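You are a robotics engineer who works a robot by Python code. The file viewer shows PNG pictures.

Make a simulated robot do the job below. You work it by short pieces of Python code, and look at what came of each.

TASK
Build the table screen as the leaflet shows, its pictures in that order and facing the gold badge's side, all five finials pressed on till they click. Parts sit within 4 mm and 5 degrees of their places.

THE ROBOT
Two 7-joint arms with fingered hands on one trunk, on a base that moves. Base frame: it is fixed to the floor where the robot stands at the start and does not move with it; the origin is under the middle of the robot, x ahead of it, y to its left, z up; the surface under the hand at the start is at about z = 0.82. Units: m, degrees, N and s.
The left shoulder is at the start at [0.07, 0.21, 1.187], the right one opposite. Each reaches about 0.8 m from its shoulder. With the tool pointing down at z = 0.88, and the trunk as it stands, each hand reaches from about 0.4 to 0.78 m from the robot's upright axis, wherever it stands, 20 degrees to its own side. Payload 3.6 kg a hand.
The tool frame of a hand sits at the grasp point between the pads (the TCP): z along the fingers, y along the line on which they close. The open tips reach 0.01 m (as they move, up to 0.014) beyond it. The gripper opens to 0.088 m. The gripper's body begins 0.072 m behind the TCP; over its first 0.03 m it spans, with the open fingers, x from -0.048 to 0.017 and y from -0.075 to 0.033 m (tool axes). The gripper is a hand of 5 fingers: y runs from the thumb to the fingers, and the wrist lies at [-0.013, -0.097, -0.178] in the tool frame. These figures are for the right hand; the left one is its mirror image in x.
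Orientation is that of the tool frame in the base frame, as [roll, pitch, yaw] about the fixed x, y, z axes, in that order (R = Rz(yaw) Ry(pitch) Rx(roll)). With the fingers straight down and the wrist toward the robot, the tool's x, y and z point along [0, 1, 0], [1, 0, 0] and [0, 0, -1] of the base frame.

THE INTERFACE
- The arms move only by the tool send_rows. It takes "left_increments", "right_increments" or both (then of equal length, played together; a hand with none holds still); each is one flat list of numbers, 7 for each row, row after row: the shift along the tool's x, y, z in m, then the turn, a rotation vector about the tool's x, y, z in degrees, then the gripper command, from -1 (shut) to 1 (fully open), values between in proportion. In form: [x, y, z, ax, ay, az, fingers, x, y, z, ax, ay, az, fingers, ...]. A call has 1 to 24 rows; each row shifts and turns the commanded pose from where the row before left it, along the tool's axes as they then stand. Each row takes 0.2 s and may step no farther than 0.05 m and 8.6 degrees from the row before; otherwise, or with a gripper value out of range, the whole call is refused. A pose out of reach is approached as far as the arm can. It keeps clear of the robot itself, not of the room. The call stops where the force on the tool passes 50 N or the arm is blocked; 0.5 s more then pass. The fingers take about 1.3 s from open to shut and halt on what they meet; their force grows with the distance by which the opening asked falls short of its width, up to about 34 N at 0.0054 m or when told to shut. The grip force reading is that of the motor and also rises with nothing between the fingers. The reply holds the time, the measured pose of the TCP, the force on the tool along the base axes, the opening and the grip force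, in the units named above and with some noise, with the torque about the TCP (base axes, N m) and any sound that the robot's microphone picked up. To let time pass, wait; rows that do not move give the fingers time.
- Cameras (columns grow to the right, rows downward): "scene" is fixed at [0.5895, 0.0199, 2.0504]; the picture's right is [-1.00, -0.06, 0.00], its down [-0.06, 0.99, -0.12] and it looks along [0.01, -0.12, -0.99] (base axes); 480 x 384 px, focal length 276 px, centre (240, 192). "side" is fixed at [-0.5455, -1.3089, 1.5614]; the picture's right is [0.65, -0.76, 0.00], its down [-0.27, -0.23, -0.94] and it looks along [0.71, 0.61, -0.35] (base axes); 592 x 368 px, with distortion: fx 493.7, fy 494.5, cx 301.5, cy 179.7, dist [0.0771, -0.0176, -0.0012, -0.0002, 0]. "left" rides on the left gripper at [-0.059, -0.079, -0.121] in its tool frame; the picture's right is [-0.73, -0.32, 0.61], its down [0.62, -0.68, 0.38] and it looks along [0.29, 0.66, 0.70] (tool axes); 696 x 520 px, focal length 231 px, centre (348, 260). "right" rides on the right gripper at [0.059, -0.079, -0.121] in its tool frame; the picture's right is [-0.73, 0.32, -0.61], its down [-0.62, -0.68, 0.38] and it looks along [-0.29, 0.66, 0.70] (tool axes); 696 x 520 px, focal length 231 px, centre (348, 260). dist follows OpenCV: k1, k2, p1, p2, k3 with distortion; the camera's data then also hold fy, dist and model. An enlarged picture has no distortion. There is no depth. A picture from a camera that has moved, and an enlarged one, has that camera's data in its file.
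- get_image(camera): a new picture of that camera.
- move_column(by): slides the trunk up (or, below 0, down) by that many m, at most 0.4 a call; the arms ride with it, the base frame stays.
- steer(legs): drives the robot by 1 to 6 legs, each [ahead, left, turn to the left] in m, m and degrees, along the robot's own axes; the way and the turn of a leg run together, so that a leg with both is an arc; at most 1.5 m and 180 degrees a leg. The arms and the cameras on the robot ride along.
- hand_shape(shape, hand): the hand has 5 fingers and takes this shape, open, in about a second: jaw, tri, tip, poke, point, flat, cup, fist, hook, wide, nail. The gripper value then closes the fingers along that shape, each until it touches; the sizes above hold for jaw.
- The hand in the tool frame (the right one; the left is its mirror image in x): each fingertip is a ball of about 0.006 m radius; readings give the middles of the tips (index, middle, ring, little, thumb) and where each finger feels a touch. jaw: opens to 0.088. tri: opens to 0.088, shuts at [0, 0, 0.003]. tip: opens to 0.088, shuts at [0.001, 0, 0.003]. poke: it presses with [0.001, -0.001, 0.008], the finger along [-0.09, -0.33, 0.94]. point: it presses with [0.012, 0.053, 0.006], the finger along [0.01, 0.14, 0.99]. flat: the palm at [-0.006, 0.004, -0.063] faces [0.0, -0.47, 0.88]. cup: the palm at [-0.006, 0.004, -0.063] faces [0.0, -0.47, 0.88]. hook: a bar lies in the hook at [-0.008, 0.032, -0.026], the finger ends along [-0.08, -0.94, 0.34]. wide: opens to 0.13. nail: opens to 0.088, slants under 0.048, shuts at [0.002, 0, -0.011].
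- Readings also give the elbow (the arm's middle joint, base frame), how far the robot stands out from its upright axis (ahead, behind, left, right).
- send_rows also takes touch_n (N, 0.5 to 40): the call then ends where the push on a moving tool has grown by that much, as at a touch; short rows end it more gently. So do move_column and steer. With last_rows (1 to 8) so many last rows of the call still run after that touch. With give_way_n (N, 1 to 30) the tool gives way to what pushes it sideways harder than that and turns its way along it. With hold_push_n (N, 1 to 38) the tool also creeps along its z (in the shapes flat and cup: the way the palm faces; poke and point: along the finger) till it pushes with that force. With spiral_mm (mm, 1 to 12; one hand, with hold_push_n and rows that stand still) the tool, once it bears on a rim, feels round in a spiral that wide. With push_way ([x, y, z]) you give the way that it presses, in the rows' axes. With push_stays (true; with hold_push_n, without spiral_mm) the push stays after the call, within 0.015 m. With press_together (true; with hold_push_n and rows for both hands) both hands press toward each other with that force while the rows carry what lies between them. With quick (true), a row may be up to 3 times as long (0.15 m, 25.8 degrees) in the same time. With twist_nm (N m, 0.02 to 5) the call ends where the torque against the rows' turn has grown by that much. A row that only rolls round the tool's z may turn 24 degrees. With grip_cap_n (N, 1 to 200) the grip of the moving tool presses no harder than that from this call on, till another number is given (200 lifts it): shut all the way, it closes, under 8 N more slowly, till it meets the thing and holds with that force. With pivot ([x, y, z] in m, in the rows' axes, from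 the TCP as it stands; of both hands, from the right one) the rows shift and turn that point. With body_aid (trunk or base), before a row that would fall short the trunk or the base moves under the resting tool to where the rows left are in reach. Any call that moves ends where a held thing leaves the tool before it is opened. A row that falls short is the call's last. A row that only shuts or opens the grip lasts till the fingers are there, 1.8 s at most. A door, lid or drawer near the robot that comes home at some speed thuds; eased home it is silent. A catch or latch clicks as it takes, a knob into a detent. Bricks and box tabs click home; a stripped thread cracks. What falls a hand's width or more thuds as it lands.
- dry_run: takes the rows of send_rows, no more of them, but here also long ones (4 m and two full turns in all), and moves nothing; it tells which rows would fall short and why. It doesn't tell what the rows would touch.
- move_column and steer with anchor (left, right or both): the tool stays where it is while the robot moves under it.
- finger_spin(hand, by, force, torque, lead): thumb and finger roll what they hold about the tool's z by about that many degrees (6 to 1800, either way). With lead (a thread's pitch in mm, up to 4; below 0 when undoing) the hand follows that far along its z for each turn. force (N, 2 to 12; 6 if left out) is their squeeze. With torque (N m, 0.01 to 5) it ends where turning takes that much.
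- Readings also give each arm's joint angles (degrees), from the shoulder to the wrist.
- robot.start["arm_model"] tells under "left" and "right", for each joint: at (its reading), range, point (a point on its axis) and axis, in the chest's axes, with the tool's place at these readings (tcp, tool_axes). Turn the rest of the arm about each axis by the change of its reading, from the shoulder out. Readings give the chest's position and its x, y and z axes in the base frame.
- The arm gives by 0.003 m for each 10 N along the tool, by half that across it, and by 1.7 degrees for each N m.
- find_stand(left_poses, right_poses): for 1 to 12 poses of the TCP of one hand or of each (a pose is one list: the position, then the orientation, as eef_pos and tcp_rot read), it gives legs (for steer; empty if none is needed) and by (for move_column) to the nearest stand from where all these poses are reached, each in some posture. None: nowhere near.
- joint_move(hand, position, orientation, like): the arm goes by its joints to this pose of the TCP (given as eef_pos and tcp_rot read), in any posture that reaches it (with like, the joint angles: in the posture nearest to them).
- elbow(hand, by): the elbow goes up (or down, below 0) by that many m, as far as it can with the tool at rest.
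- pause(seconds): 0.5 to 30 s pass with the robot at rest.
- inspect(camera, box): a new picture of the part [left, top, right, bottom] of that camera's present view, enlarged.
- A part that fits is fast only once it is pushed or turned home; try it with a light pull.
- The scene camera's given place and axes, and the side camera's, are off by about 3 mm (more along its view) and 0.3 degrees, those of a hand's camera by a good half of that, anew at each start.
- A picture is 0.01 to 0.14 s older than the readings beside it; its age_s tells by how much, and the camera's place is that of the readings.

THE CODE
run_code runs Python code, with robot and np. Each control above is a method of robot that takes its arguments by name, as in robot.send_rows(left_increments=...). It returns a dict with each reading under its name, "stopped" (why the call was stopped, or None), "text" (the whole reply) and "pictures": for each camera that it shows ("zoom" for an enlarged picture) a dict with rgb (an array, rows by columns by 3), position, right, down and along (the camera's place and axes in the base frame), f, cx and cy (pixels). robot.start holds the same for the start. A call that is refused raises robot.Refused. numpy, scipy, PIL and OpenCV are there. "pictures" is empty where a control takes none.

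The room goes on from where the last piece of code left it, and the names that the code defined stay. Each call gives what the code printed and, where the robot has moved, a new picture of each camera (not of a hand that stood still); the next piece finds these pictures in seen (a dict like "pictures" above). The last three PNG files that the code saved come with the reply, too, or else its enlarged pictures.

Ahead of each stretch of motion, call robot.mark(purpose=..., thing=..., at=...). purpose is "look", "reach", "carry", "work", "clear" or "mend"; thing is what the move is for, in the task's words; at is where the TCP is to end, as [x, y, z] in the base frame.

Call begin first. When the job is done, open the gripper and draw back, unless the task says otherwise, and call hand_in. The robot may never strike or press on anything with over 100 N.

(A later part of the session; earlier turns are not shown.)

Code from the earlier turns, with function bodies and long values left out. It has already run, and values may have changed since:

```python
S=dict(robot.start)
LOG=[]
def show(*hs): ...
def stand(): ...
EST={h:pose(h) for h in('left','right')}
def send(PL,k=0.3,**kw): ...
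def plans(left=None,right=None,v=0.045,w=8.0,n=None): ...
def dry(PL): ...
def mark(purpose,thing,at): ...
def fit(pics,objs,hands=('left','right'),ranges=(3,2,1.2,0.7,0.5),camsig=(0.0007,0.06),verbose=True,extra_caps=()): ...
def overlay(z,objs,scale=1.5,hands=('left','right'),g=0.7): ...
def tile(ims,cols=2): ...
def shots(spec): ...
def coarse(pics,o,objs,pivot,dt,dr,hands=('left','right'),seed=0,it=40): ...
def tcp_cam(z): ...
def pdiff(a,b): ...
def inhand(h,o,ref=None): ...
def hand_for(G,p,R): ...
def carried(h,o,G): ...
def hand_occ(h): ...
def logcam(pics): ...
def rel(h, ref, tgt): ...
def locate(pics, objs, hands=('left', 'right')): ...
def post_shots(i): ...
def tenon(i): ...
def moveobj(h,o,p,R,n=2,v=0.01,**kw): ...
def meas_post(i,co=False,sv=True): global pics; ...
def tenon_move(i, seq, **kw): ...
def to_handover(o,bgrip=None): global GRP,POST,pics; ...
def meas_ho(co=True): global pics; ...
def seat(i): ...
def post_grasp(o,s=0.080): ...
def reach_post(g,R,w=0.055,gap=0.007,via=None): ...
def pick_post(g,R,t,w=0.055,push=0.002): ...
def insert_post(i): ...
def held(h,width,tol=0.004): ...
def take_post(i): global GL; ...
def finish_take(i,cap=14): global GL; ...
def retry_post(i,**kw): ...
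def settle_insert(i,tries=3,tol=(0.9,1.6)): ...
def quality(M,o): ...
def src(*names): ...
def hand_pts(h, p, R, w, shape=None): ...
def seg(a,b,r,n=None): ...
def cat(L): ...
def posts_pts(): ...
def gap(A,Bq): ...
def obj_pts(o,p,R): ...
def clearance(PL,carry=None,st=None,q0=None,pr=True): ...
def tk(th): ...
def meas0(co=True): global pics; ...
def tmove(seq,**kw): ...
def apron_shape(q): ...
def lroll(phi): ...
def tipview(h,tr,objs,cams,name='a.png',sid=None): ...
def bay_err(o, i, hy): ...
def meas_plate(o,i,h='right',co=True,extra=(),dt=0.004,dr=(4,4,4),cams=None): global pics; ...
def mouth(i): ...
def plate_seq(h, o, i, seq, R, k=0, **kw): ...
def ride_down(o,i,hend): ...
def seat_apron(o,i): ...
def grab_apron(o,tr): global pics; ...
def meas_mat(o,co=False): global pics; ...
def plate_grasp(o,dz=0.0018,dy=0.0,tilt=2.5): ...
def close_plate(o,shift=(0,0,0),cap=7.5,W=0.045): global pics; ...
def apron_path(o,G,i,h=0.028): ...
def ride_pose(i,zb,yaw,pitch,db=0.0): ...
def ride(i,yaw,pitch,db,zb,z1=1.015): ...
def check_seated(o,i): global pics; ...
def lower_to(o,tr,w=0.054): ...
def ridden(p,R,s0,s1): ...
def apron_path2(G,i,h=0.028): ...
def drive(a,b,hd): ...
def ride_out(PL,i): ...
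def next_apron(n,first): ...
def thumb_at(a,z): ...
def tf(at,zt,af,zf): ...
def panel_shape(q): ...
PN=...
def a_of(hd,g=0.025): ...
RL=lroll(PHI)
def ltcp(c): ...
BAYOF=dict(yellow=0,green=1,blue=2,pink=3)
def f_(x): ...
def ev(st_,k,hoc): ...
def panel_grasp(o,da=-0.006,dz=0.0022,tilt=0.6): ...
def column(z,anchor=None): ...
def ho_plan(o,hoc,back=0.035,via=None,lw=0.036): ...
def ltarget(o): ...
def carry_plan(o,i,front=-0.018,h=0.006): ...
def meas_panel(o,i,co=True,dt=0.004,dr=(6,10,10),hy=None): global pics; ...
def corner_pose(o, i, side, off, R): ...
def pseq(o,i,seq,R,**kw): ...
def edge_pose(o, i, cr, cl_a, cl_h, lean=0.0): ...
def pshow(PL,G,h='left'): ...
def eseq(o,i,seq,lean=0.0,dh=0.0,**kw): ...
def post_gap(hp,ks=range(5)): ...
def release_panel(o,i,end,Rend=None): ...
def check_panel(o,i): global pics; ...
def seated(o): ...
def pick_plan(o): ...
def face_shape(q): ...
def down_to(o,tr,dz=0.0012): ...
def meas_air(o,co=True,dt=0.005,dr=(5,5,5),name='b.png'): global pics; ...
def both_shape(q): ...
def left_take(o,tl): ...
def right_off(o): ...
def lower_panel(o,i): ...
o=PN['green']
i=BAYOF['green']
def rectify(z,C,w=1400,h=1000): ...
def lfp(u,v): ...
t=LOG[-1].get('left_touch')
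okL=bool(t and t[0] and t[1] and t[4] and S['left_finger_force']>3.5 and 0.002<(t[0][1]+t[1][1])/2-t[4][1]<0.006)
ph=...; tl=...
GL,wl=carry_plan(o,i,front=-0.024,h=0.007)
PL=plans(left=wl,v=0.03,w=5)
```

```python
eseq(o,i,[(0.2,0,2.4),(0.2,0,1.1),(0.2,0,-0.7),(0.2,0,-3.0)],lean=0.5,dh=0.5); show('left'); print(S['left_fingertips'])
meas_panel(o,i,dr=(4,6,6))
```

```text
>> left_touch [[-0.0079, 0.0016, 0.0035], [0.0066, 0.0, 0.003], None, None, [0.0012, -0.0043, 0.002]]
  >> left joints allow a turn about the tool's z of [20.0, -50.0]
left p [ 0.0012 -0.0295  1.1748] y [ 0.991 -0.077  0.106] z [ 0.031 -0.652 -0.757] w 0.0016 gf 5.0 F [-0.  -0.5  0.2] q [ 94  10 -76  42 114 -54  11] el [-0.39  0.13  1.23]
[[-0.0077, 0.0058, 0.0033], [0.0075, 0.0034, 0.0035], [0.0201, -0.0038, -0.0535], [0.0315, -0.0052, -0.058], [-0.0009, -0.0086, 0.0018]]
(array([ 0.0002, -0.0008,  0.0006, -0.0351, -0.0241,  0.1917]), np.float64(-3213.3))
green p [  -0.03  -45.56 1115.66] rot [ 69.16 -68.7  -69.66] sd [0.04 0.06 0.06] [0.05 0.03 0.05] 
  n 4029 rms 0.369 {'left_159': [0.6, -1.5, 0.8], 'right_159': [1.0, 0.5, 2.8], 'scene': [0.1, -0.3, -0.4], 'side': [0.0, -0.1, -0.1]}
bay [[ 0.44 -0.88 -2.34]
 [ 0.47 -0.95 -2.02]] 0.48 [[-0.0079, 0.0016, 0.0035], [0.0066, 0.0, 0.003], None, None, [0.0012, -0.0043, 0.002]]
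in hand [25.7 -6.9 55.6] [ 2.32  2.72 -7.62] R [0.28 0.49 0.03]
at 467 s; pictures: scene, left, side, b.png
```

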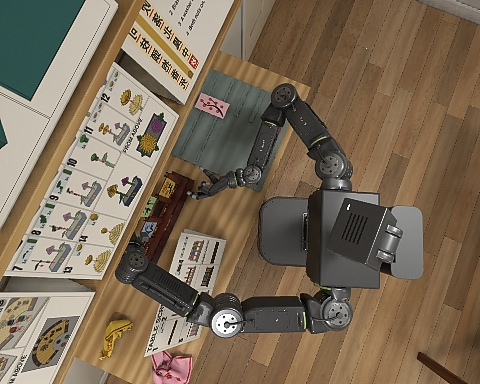

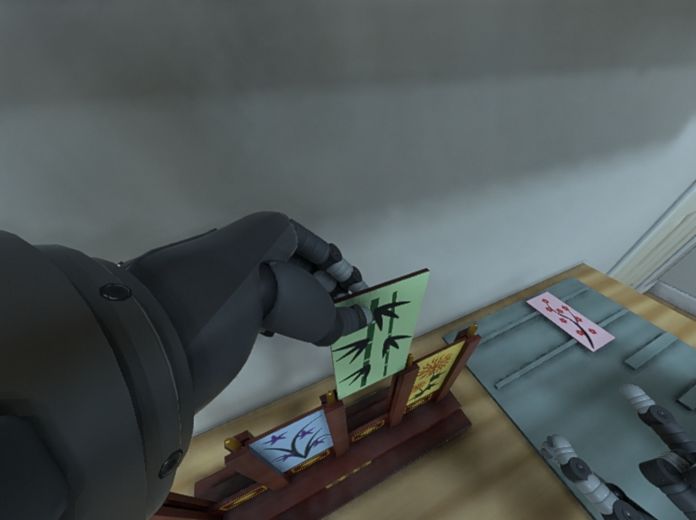

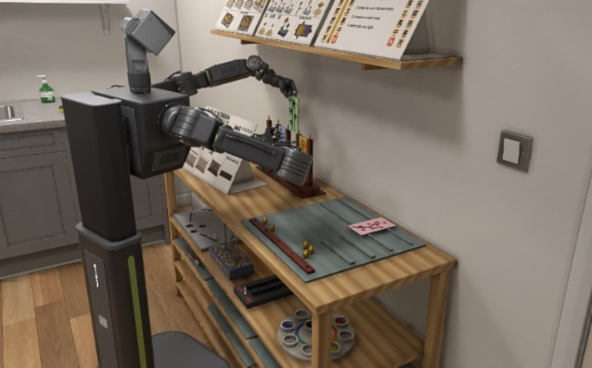

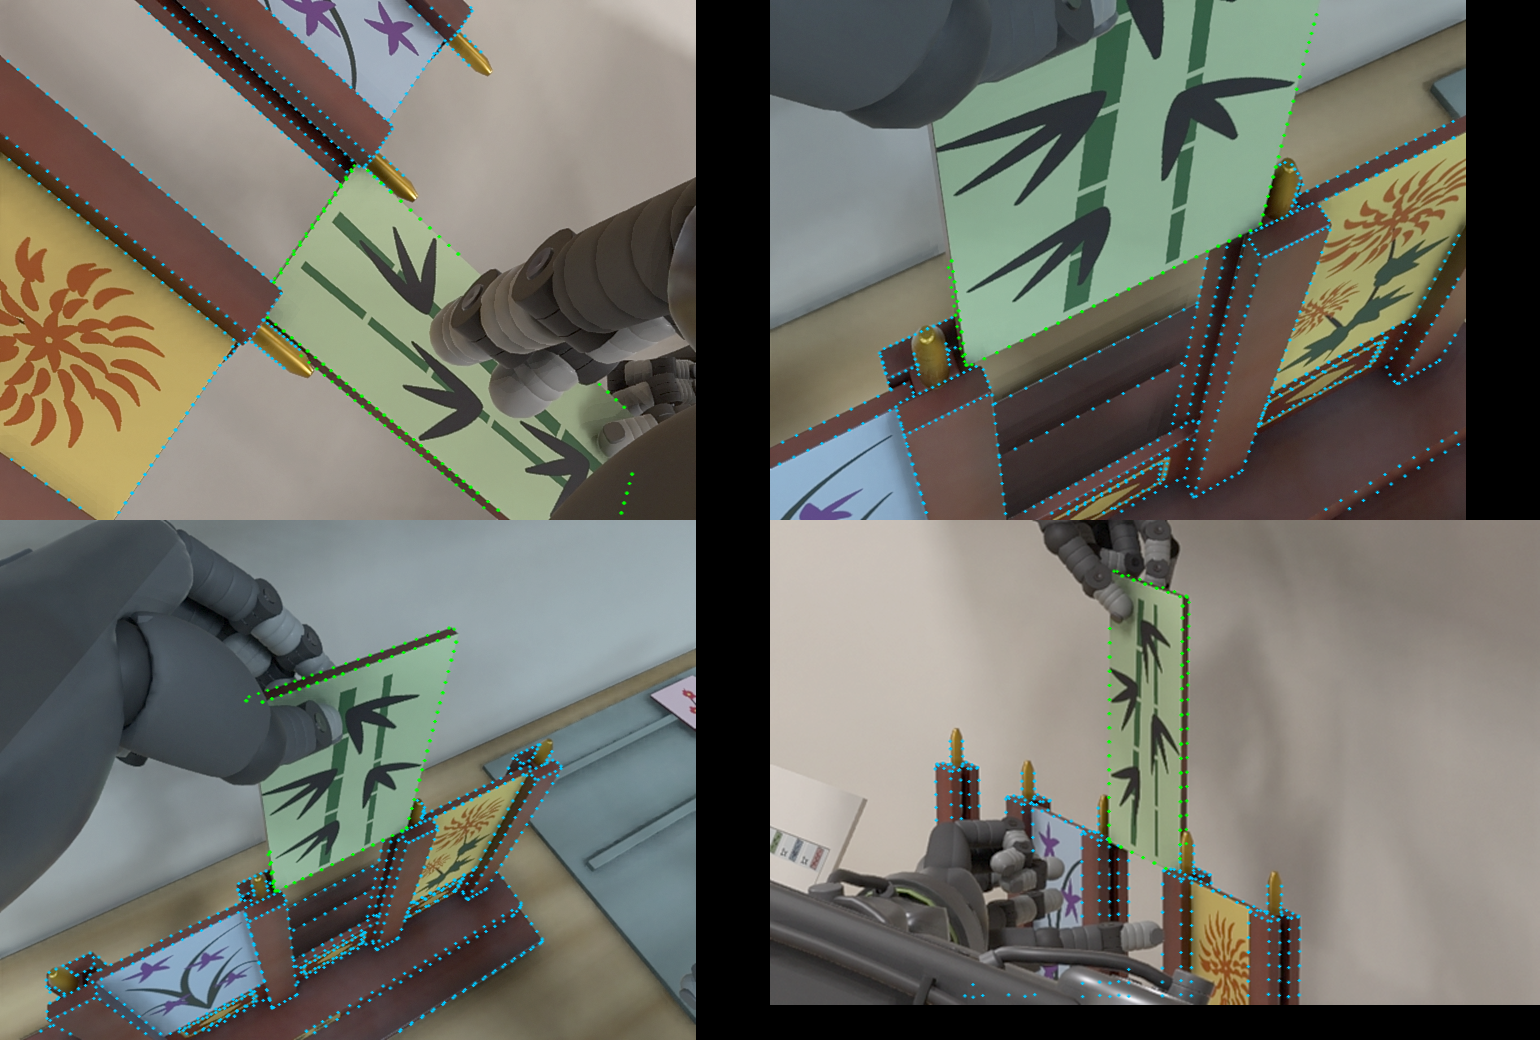

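```python
lower_panel(o,i)
```

```text
[-7, -15, -27, -42, -58, -74, -90, -110.0, -125, -130]
n 10 {'Ljm': (25, 1), 'Lleaf': (18, 9), 'Lpost': (7, 9), 'Lshelf': (43, 0), 'Rjm': (9, 0)} {'left': [74, 8, -58, 44, 94, -51, 5]}
  >> left_touch [[-0.0079, 0.0024, 0.0031], [0.0076, 0.0, 0.0027], None, None, [0.001, -0.0024, 0.0032]]
  >> left joints allow a turn about the tool's z of [20.0, -60.0]
left p [-0.0012 -0.0264  1.047 ] y [ 0.99  -0.077  0.116] z [ 0.037 -0.653 -0.756] w 0.0007 gf 5.1 F [ 0.7  0.2 -0.5] q [ 81  13 -78  47 114 -44   5] el [-0.4   0.15  1.16]
[[-0.0077, 0.0058, 0.0033], [0.0075, 0.0034, 0.0035], [0.0201, -0.0038, -0.0535], [0.0315, -0.0052, -0.058], [-0.0003, -0.0069, 0.0024]]
(array([-0.0006,  0.0008,  0.0002,  0.1017,  0.215 ,  0.0435]), np.float64(-1967.4))
green p [ -2.03 -43.2  988.04] rot [ 69.38 -68.92 -69.32] sd [0.05 0.18 0.07] [0.14 0.03 0.11] 
  n 3086 rms 0.385 {'left_160': [-0.4, -0.8, 0.6], 'right_160': [1.0, 0.5, 2.7], 'scene': [0.2, -0.2, -0.2], 'side': [0.0, -0.2, -0.1]}
bay [[  -0.99    1.35 -129.88]
 [  -1.12    1.28 -129.71]] 0.14 [[-0.0079, 0.0024, 0.0031], [0.0076, 0.0, 0.0027], None, None, [0.001, -0.0024, 0.0032]]
in hand [25.7 -7.1 55.7] [ 2.44  2.91 -7.89] R [0.16 0.14 0.15]
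at 469 s; pictures: scene, left, side, b.png
```

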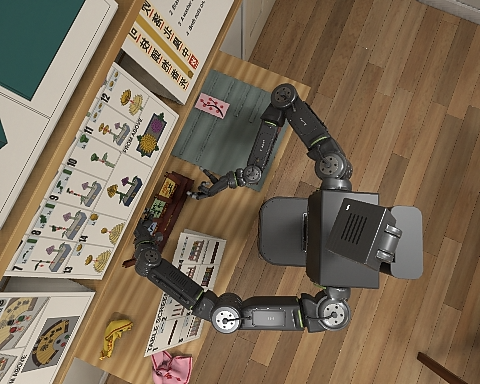

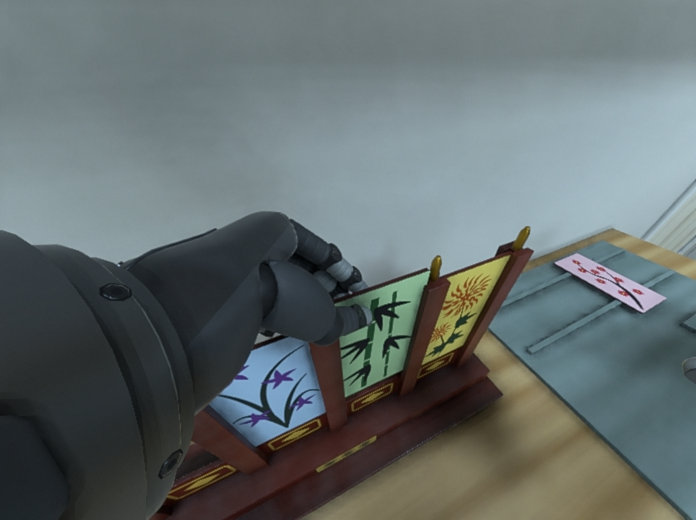

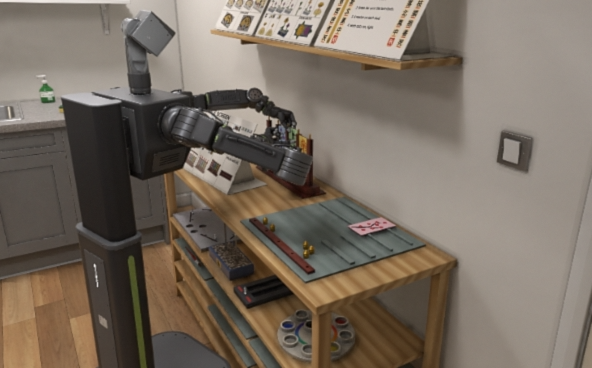

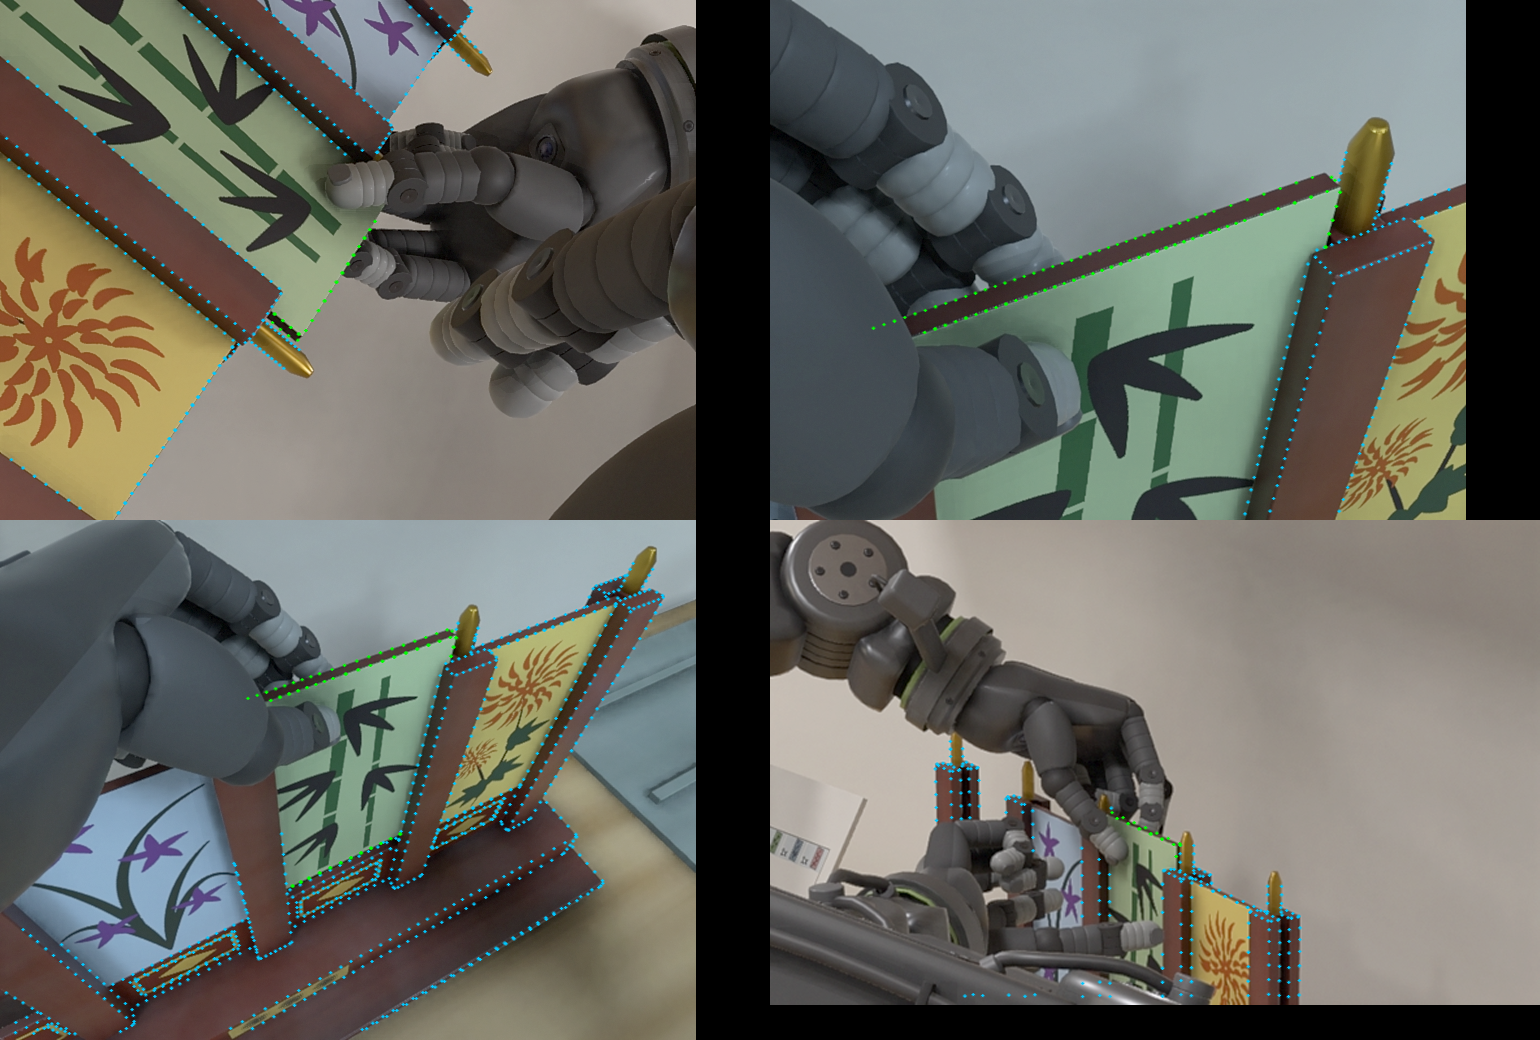

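```python
def release_panel(o,i,end,Rend=None):
    p,R=EST['left']; Rend=RL if Rend is None else Rend
    mark('clear',o.name+' picture panel',end)
    PL=plans(left=[(np.array([p[0],p[1]+0.003,1.098]),R,0.036),(end,Rend,0.036)],v=0.032,w=6)
    PL['left']=[(p,R,0.028)]+PL['left']; clearance(PL); print([post_gap(hand_pts('left',*x))[0] for x in PL['left']]); t=dry(PL); assert t.startswith('every row'),t
    send(PL); show('left')
release_panel(o,i,np.array([-0.075,-0.025,1.15]))
check_panel(o,i)
zc=stand()[3]
for st_ in [(-0.66,-0.41,20,zc),(-0.656,-0.42,16,zc),(-0.66,-0.04,20,zc),(-0.656,-0.09,17,zc),(-0.655,-0.1,14,zc),(-0.652,-0.12,10,zc)]:
    print(np.round(st_,3),ev(st_,'pink',np.array([-0.07,st_[1]+0.02,1.075])))
```

```text
n 7 {'Ljm': (25, 6), 'Lleaf': (21, 0), 'Lpost': (7, 0), 'Rjm': (9, 0)} {'left': [88, 25, -72, 75, 94, -56, 40]}
[np.float64(5.9), np.float64(10.1), np.float64(26.8), np.float64(39.9), np.float64(54.5), np.float64(75.7), np.float64(87.8)]
  >> left joints allow a turn about the tool's z of [70.0, -70.0]
left p [-0.0761 -0.0239  1.1501] y [1. 0. 0.] z [ 0.    -0.617 -0.787] w 0.0339 gf 0.0 F [ 0.6 -0.3 -0.4] q [ 98  28 -87  77 106 -47  39] el [-0.44  0.21  1.24]
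green p [ -1.83 -44.92 973.14] rot [ 69.26 -69.01 -68.94] sd [0.08 0.5  0.08] [0.22 0.05 0.21] 
  n 2410 rms 0.367 {'left_161': [0.9, -0.7, -0.3], 'right_161': [0.7, 0.4, 2.5], 'scene': [0.1, -0.1, -0.3], 'side': [0.1, 0.0, -0.1]}
bay [[  -0.6    -0.78 -144.57]
 [  -0.93   -0.84 -144.82]] 0.07
[-0.66  -0.41  20.     1.205] [(11, 40), (16, 127), (32, 74), (-130, 22), (-134, 22)]
[-0.656 -0.42  16.     1.205] [(10, 35), (19, 125), (32, 81), (-117, 22), (-125, 22)]
[-0.66  -0.04  20.     1.205] [(-107, 13), (16, 127), (32, 74), (19, 34), (28, 42)]
[-0.656 -0.09  17.     1.205] [(-83, 13), (18, 126), (32, 80), (17, 39), (26, 46)]
[-0.655 -0.1   14.     1.205] [(-81, 12), (20, 124), (32, 84), (18, 45), (26, 51)]
[-0.652 -0.12  10.     1.205] [(-79, 30), (23, 121), (32, 89), (18, 52), (27, 57)]
at 473 s; pictures: scene, left, side, b.png
```

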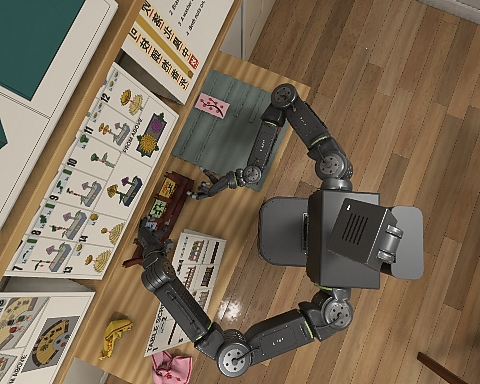

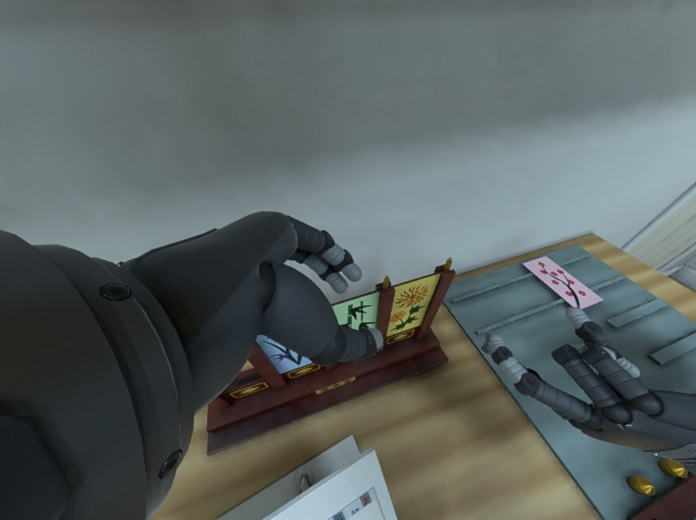

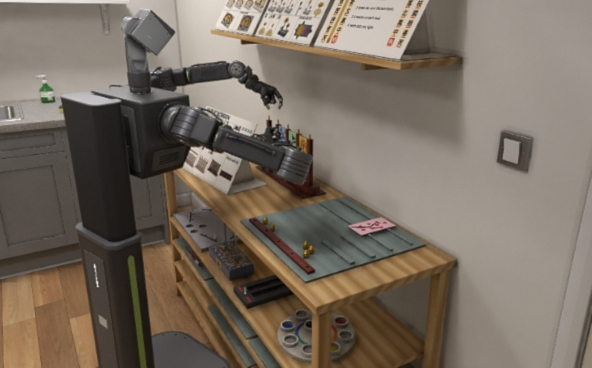

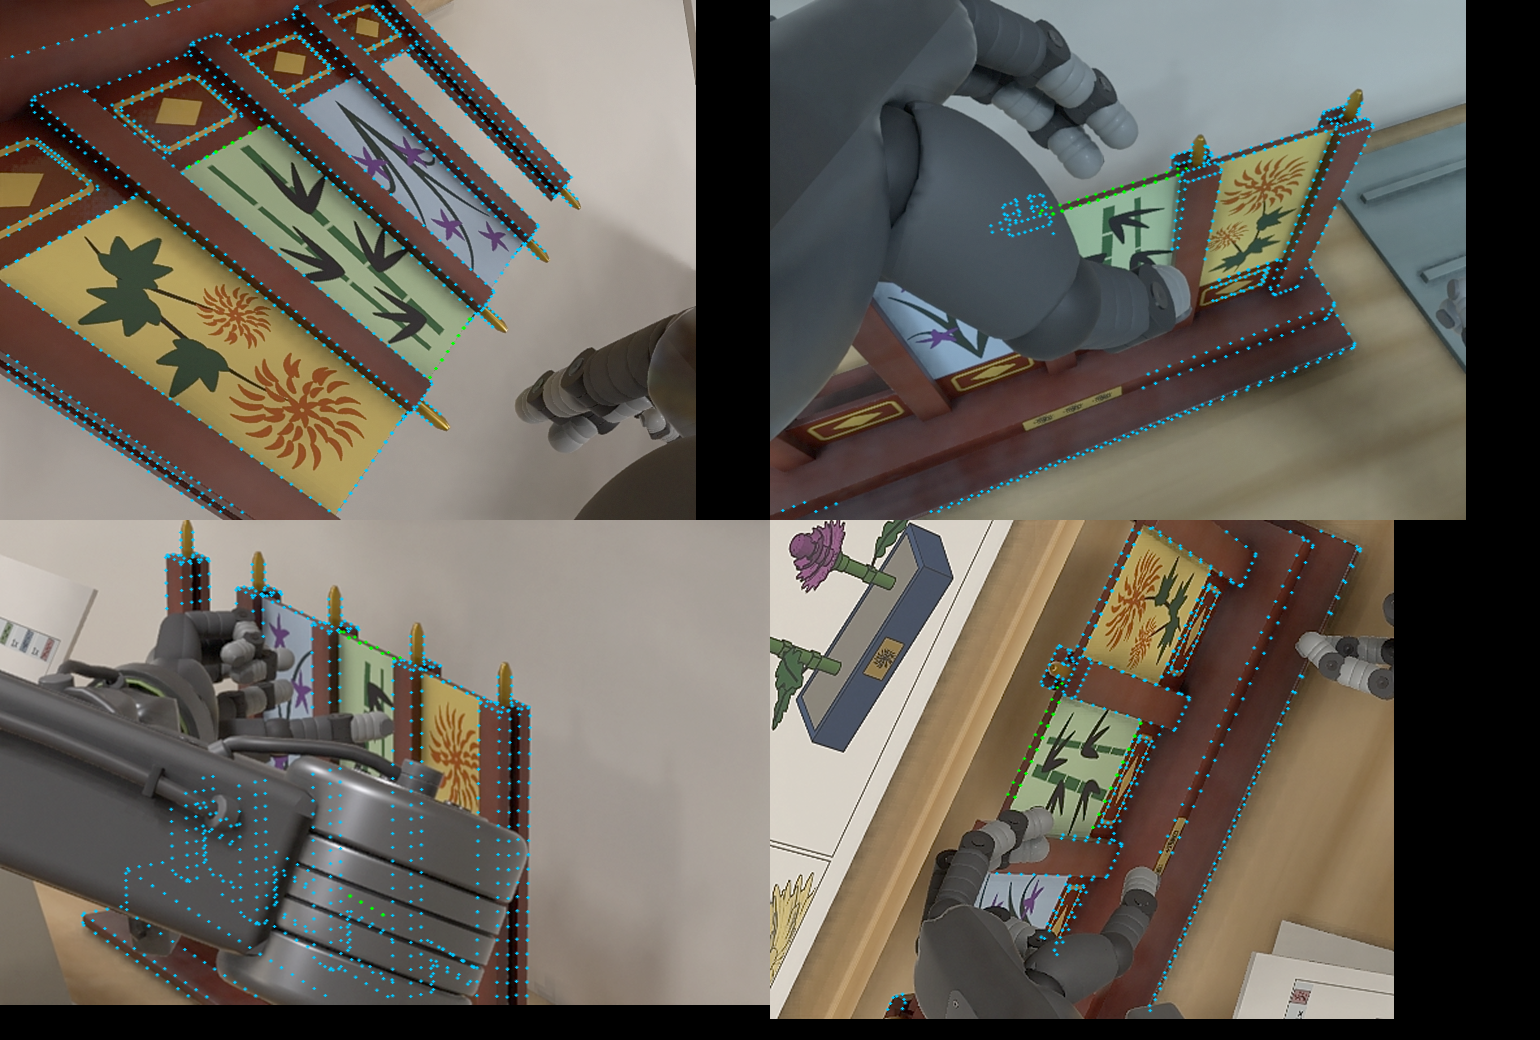

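```python
seated(o)
o=PN['pink']; i=BAYOF['pink']; gp,Rp=panel_grasp(o)
mark('reach','pink picture panel',gp)
drive(-0.66,-0.406,20); show()
PL=plans(right=pick_plan(o)); clearance(PL); t=dry(PL); print(t[:300]); assert t.startswith('every row')
send(PL); show('right'); tr=meas_mat(o,co=True)
```

```text
stand [-0.6639 -0.406  19.7     1.205 ]
left off plan by [3.8 5.3 0.3] [-0.07  0.    0.2 ]
right off plan by [2.3 4.8 0. ] [-0.04  0.09  0.17]
left p [-0.0765 -0.212   1.1503] y [ 1.    -0.002  0.   ] z [-0.001 -0.617 -0.787] w 0.0339 gf 0.1 F [-0.5 -0.1 -0.9] q [ 97  28 -87  77 106 -47  39] el [-0.44  0.02  1.24]
right p [-0.1135 -0.3835  1.0677] y [0.003 1.    0.001] z [ 1.    -0.003 -0.005] w 0.0822 gf 0.1 F [-0.6 -0.5  0.4] q [ 55  62 -80 136 -29 -56   4] el [-0.3  -0.77  1.11]
n 14 {'Ljm': (26, 13), 'Rjm': (8, 12), 'Rtable': (28, 13), 'Rwall': (45, 13)} {'right': [63, 48, -69, 45, 115, -72, -86]}
every row is in reach
  >> right joints allow a turn about the tool's z of [40.0, -10.0]
right p [ 0.0041 -0.5652  0.8697] y [-0.004  1.     0.014] z [ 0.007  0.014 -1.   ] w 0.0822 gf 0.0 F [ 0.4 -0.9  0. ] q [ 69  51 -84  49 127 -66 -87] el [-0.26 -0.72  1.13]
pink p [  11.19 -563.14  838.46] rot [  0.2    0.08 -89.87] sd [0.73 0.75 0.77] [0.09 0.07 0.07] 
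  n 230 rms 0.161 {'right_162': [1.1, -0.4, -0.7], 'scene': [-0.7, -0.5, -0.3], 'side': [0.2, 0.1, -0.8]}
in tool [-5.5  0.3 29.9] off (array([ 1.87,  0.72, -1.19]), array([ 0.26, -0.08,  0.  ])) 
 tips in plate [[-47.8, -13.8, 28.9], [-50.0, 1.9, 27.4], [50.6, -5.4, 27.7]]
at 478 s; pictures: scene, right, left, side, b.png
```

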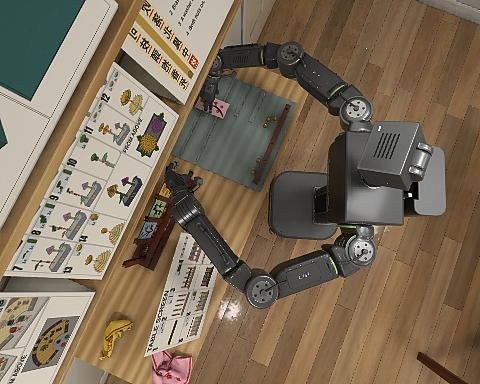

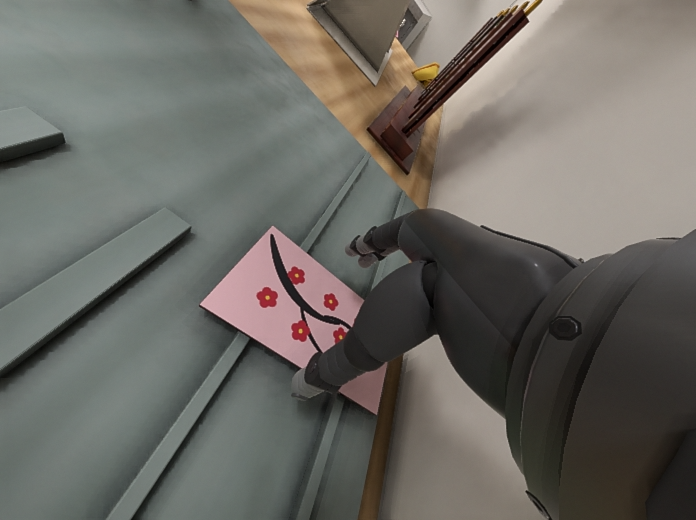

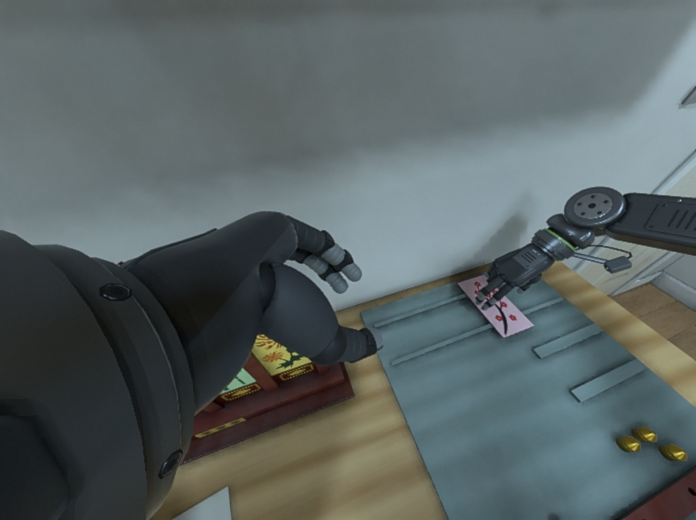

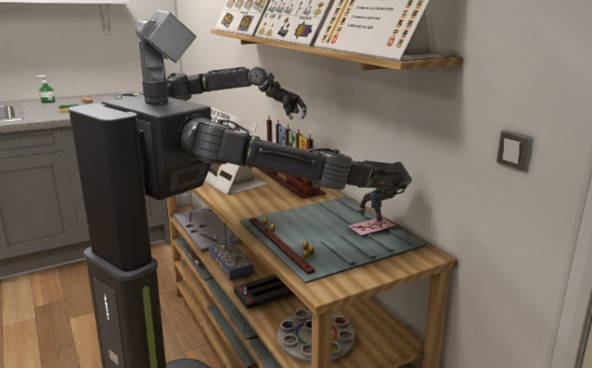

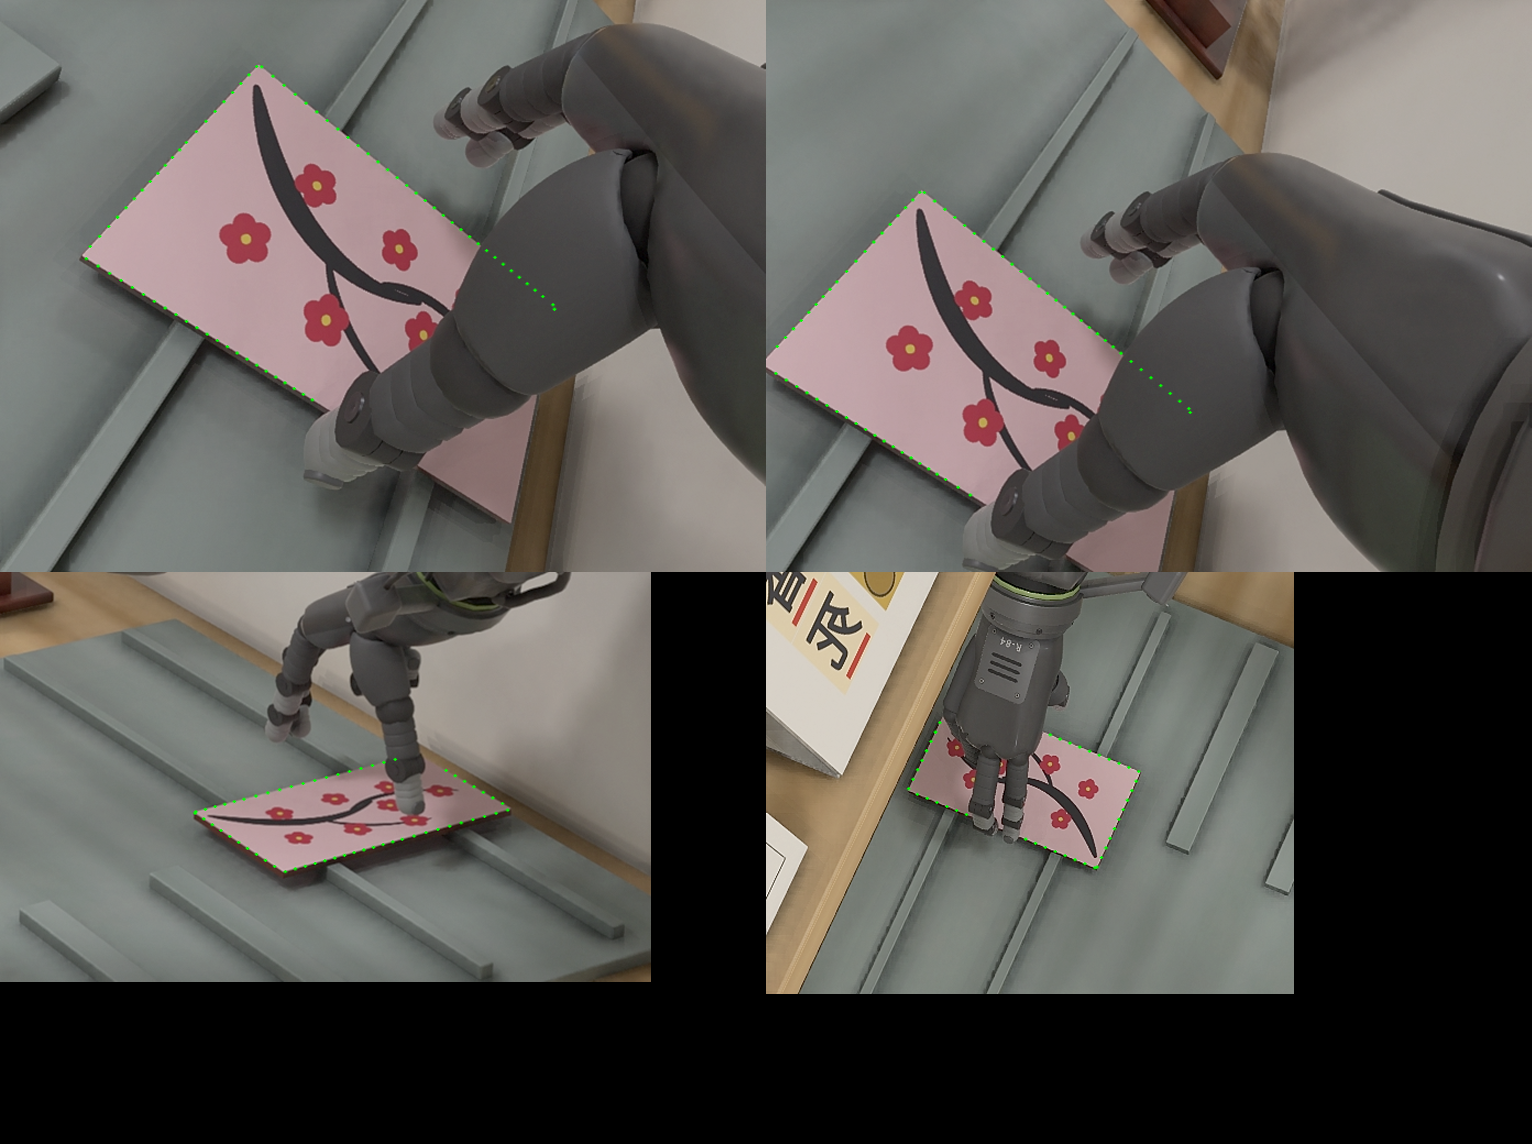

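```python
tr=down_to(o,tr)
```

```text
>> right joints allow a turn about the tool's z of [40.0, -10.0]
right p [ 0.0052 -0.5651  0.8407] y [-0.005  1.     0.003] z [-0.     0.003 -1.   ] w 0.0822 gf 0.1 F [ 0.6 -0.6  0. ] q [ 66  48 -83  43 127 -66 -91] el [-0.26 -0.71  1.12]
pink p [  11.29 -562.45  839.41] rot [  0.21   0.11 -89.85] sd [0.73 0.75 0.77] [0.1  0.07 0.07] 
  n 221 rms 0.158 {'right_163': [-0.3, 0.6, -0.1], 'scene': [-0.4, -0.2, -0.0], 'side': [0.4, 0.5, 0.0]}
in tool [-5.7  0.4  0.6] off (array([ 2.27,  1.05, -0.83]), array([-0.03, -0.07,  0.05])) 
 tips in plate [[-48.1, -13.9, -0.9], [-50.3, 1.8, -2.5], [50.3, -5.6, -1.0]]
at 479 s; pictures: scene, right, side, b.png
```

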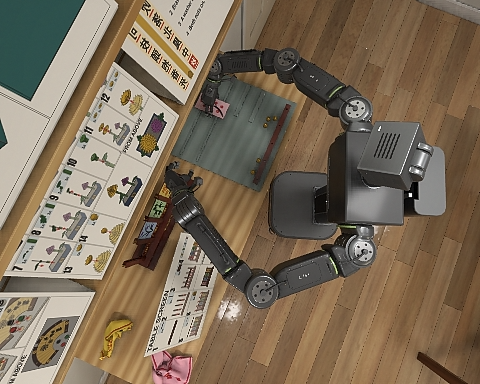

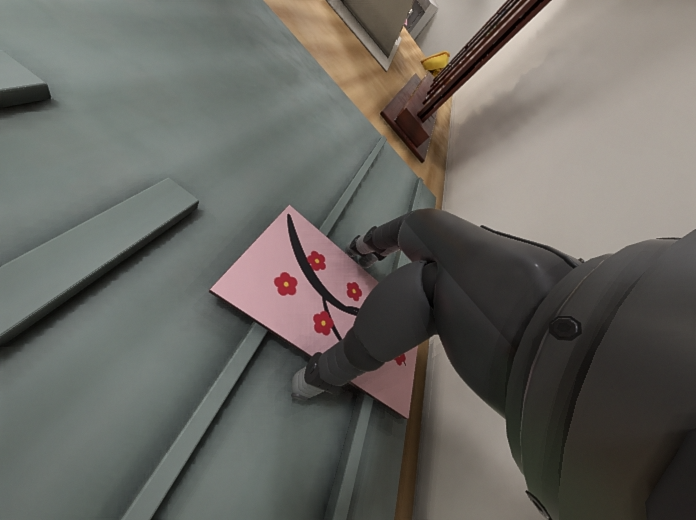

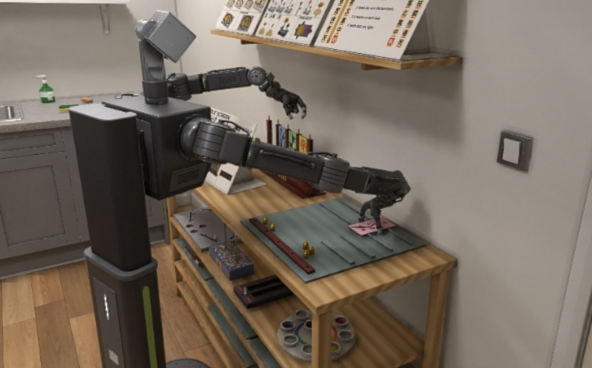

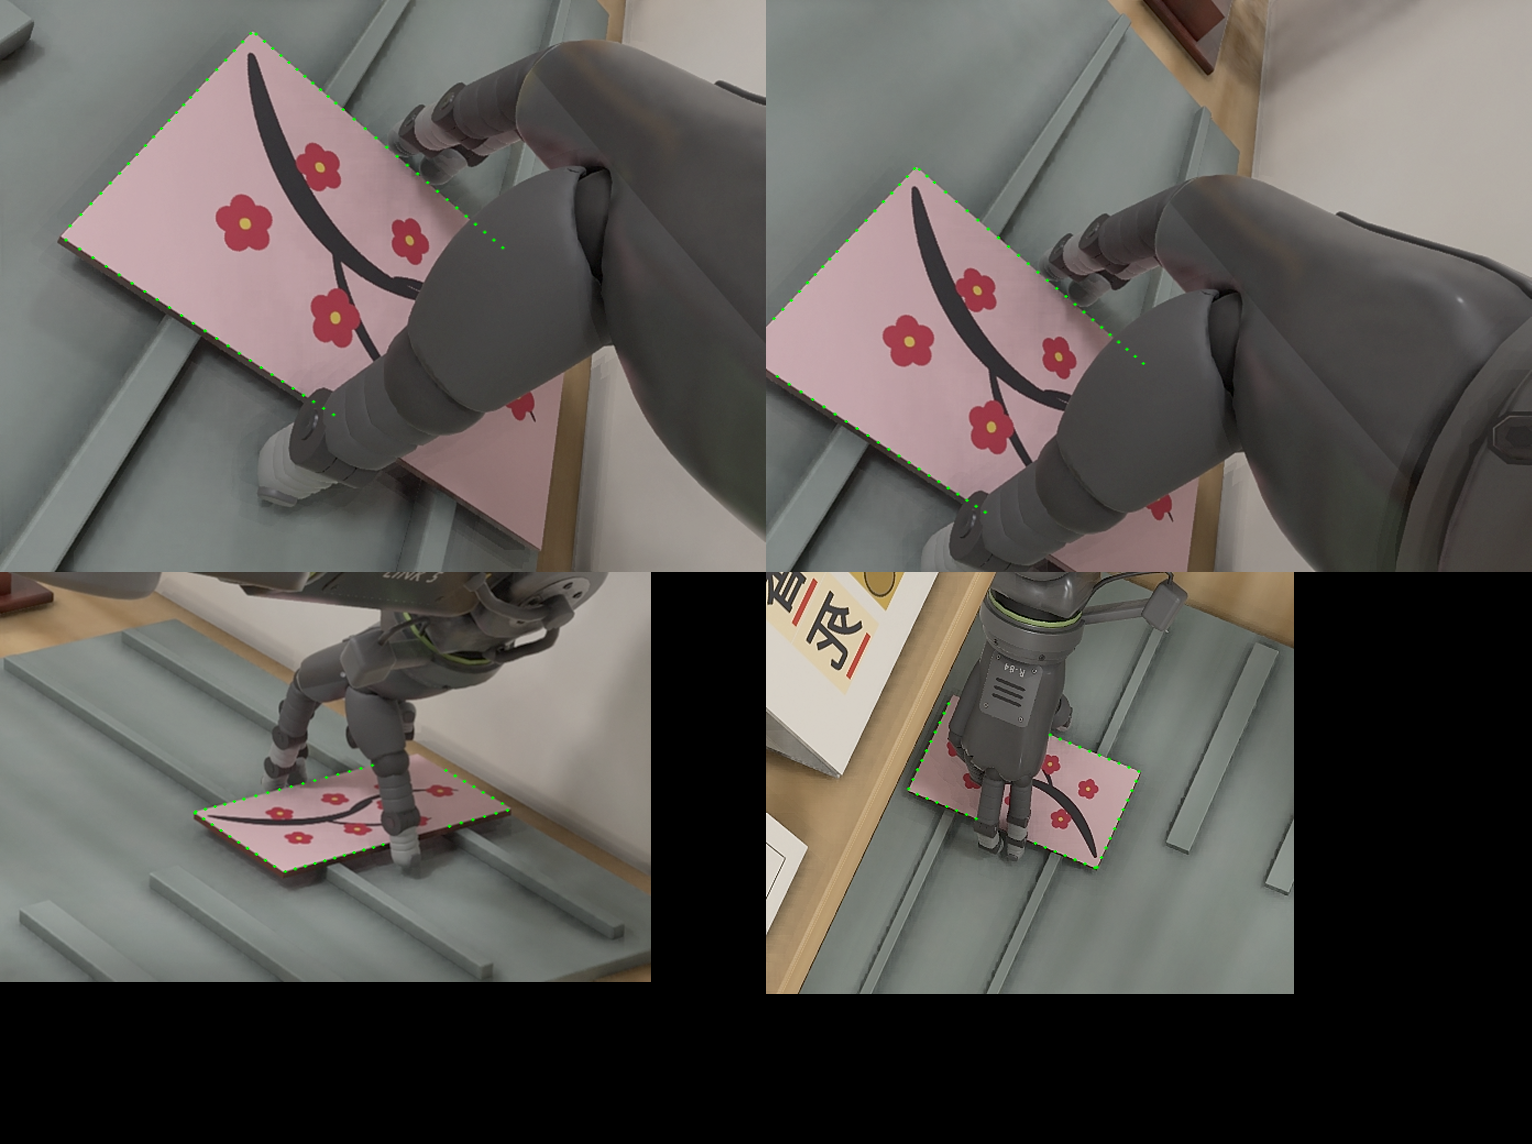

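```python
ok,Gt=close_plate(o,cap=7.5,W=0.076); print(LOG[-1].get('right_touch'))
G=inhand('right',o); s0=stand(); hoc=np.array([-0.072,s0[1]-0.045,1.075])
wl,wr=ho_plan(o,hoc); PL=plans(wl,wr,v=0.035,w=7); res,qq=clearance(PL,carry=('right',o,G)); print(dry(PL)[:200])
s1=(-0.66,-0.065,19,s0[3])
clearance({h:[(*ridden(*PL[h][-1][:2],s0,s1),PL[h][-1][2])] for h in('left','right')},carry=('right',o,G),st=s1,q0=qq)
pr,Rr=ridden(*PL['right'][-1][:2],s0,s1); print(pr)
lp=[(ltcp([0,0.132,z]),RL,0.0) for z in (1.125,1.08,1.04,0.995)]
clearance({'right':[(pr+[-0.04,0,0],Rr,0.088)],'left':lp},st=s1,q0=qq)
```

```text
>> left_mean force [0.18, -0.19, 0.05]
  >> right_mean force [-0.06, 0.12, 0.35]
  >> right_touch [[0.0078, 0.0399, 0.0011], [-0.0069, 0.0399, 0.0027], None, None, [0.0003, -0.0372, 0.0004]]
  >> right joints allow a turn about the tool's z of [40.0, -10.0]
right p [ 0.0052 -0.5653  0.8408] y [-0.005  1.     0.003] z [-0.     0.003 -1.   ] w 0.072 gf 7.9 F [ 0.3 -0.5 -1.4] q [ 66  48 -83  43 127 -66 -91] el [-0.26 -0.71  1.12]
pink p [  11.15 -562.24  839.81] rot [ -0.13  -0.23 -89.67] sd [0.73 0.75 0.77] [0.1  0.07 0.07] 
  n 201 rms 0.154 {'right_164': [-0.1, 0.5, -0.0], 'scene': [-0.4, -0.0, 0.1], 'side': [0.3, 0.6, 0.2]}
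ok True [-5.4  0.6  0.3] [[-0.003, -1.0, 0.001], [-1.0, 0.003, 0.01], [-0.01, -0.001, -1.0]] [[0.0066, 0.044, 0.0043], [-0.0073, 0.0437, 0.0035], [-0.0209, -0.0059, -0.0489], [-0.0303, -0.0066, -0.0534], [-0.0005, -0.0408, 0.0022]]
[[0.0078, 0.0399, 0.0011], [-0.0069, 0.0399, 0.0027], None, None, [0.0003, -0.0372, 0.0004]]
n 15 {'Ljm': (25, 14), 'Rjm': (13, 0), 'Rtable': (17, 0), 'LR': (40, 14), 'o-other': (17, 14), 'o-table': (25, 0)} {'left': [95, 2, -81, 70, 82, -50, 65], 'right': [22, 68, -41, 129, -27, -34, 0]}
every row is in reach
n 1 {'Ljm': (25, 0), 'Rjm': (15, 0), 'LR': (40, 0), 'o-other': (17, 0)} {'left': [95, 2, -81, 70, 82, -50, 65], 'right': [22, 68, -41, 129, -27, -34, 0]}
[-0.0699 -0.1188  1.0672]
n 4 {'Ljm': (18, 0), 'Lleaf': (42, 3), 'Lpost': (8, 3), 'Lshelf': (10, 0), 'Rjm': (7, 0)} {'right': [16, 70, -39, 137, -30, -40, 1], 'left': [80, 11, -66, 42, 96, -54, 14]}
at 481 s; pictures: scene, right, side, a.png
```

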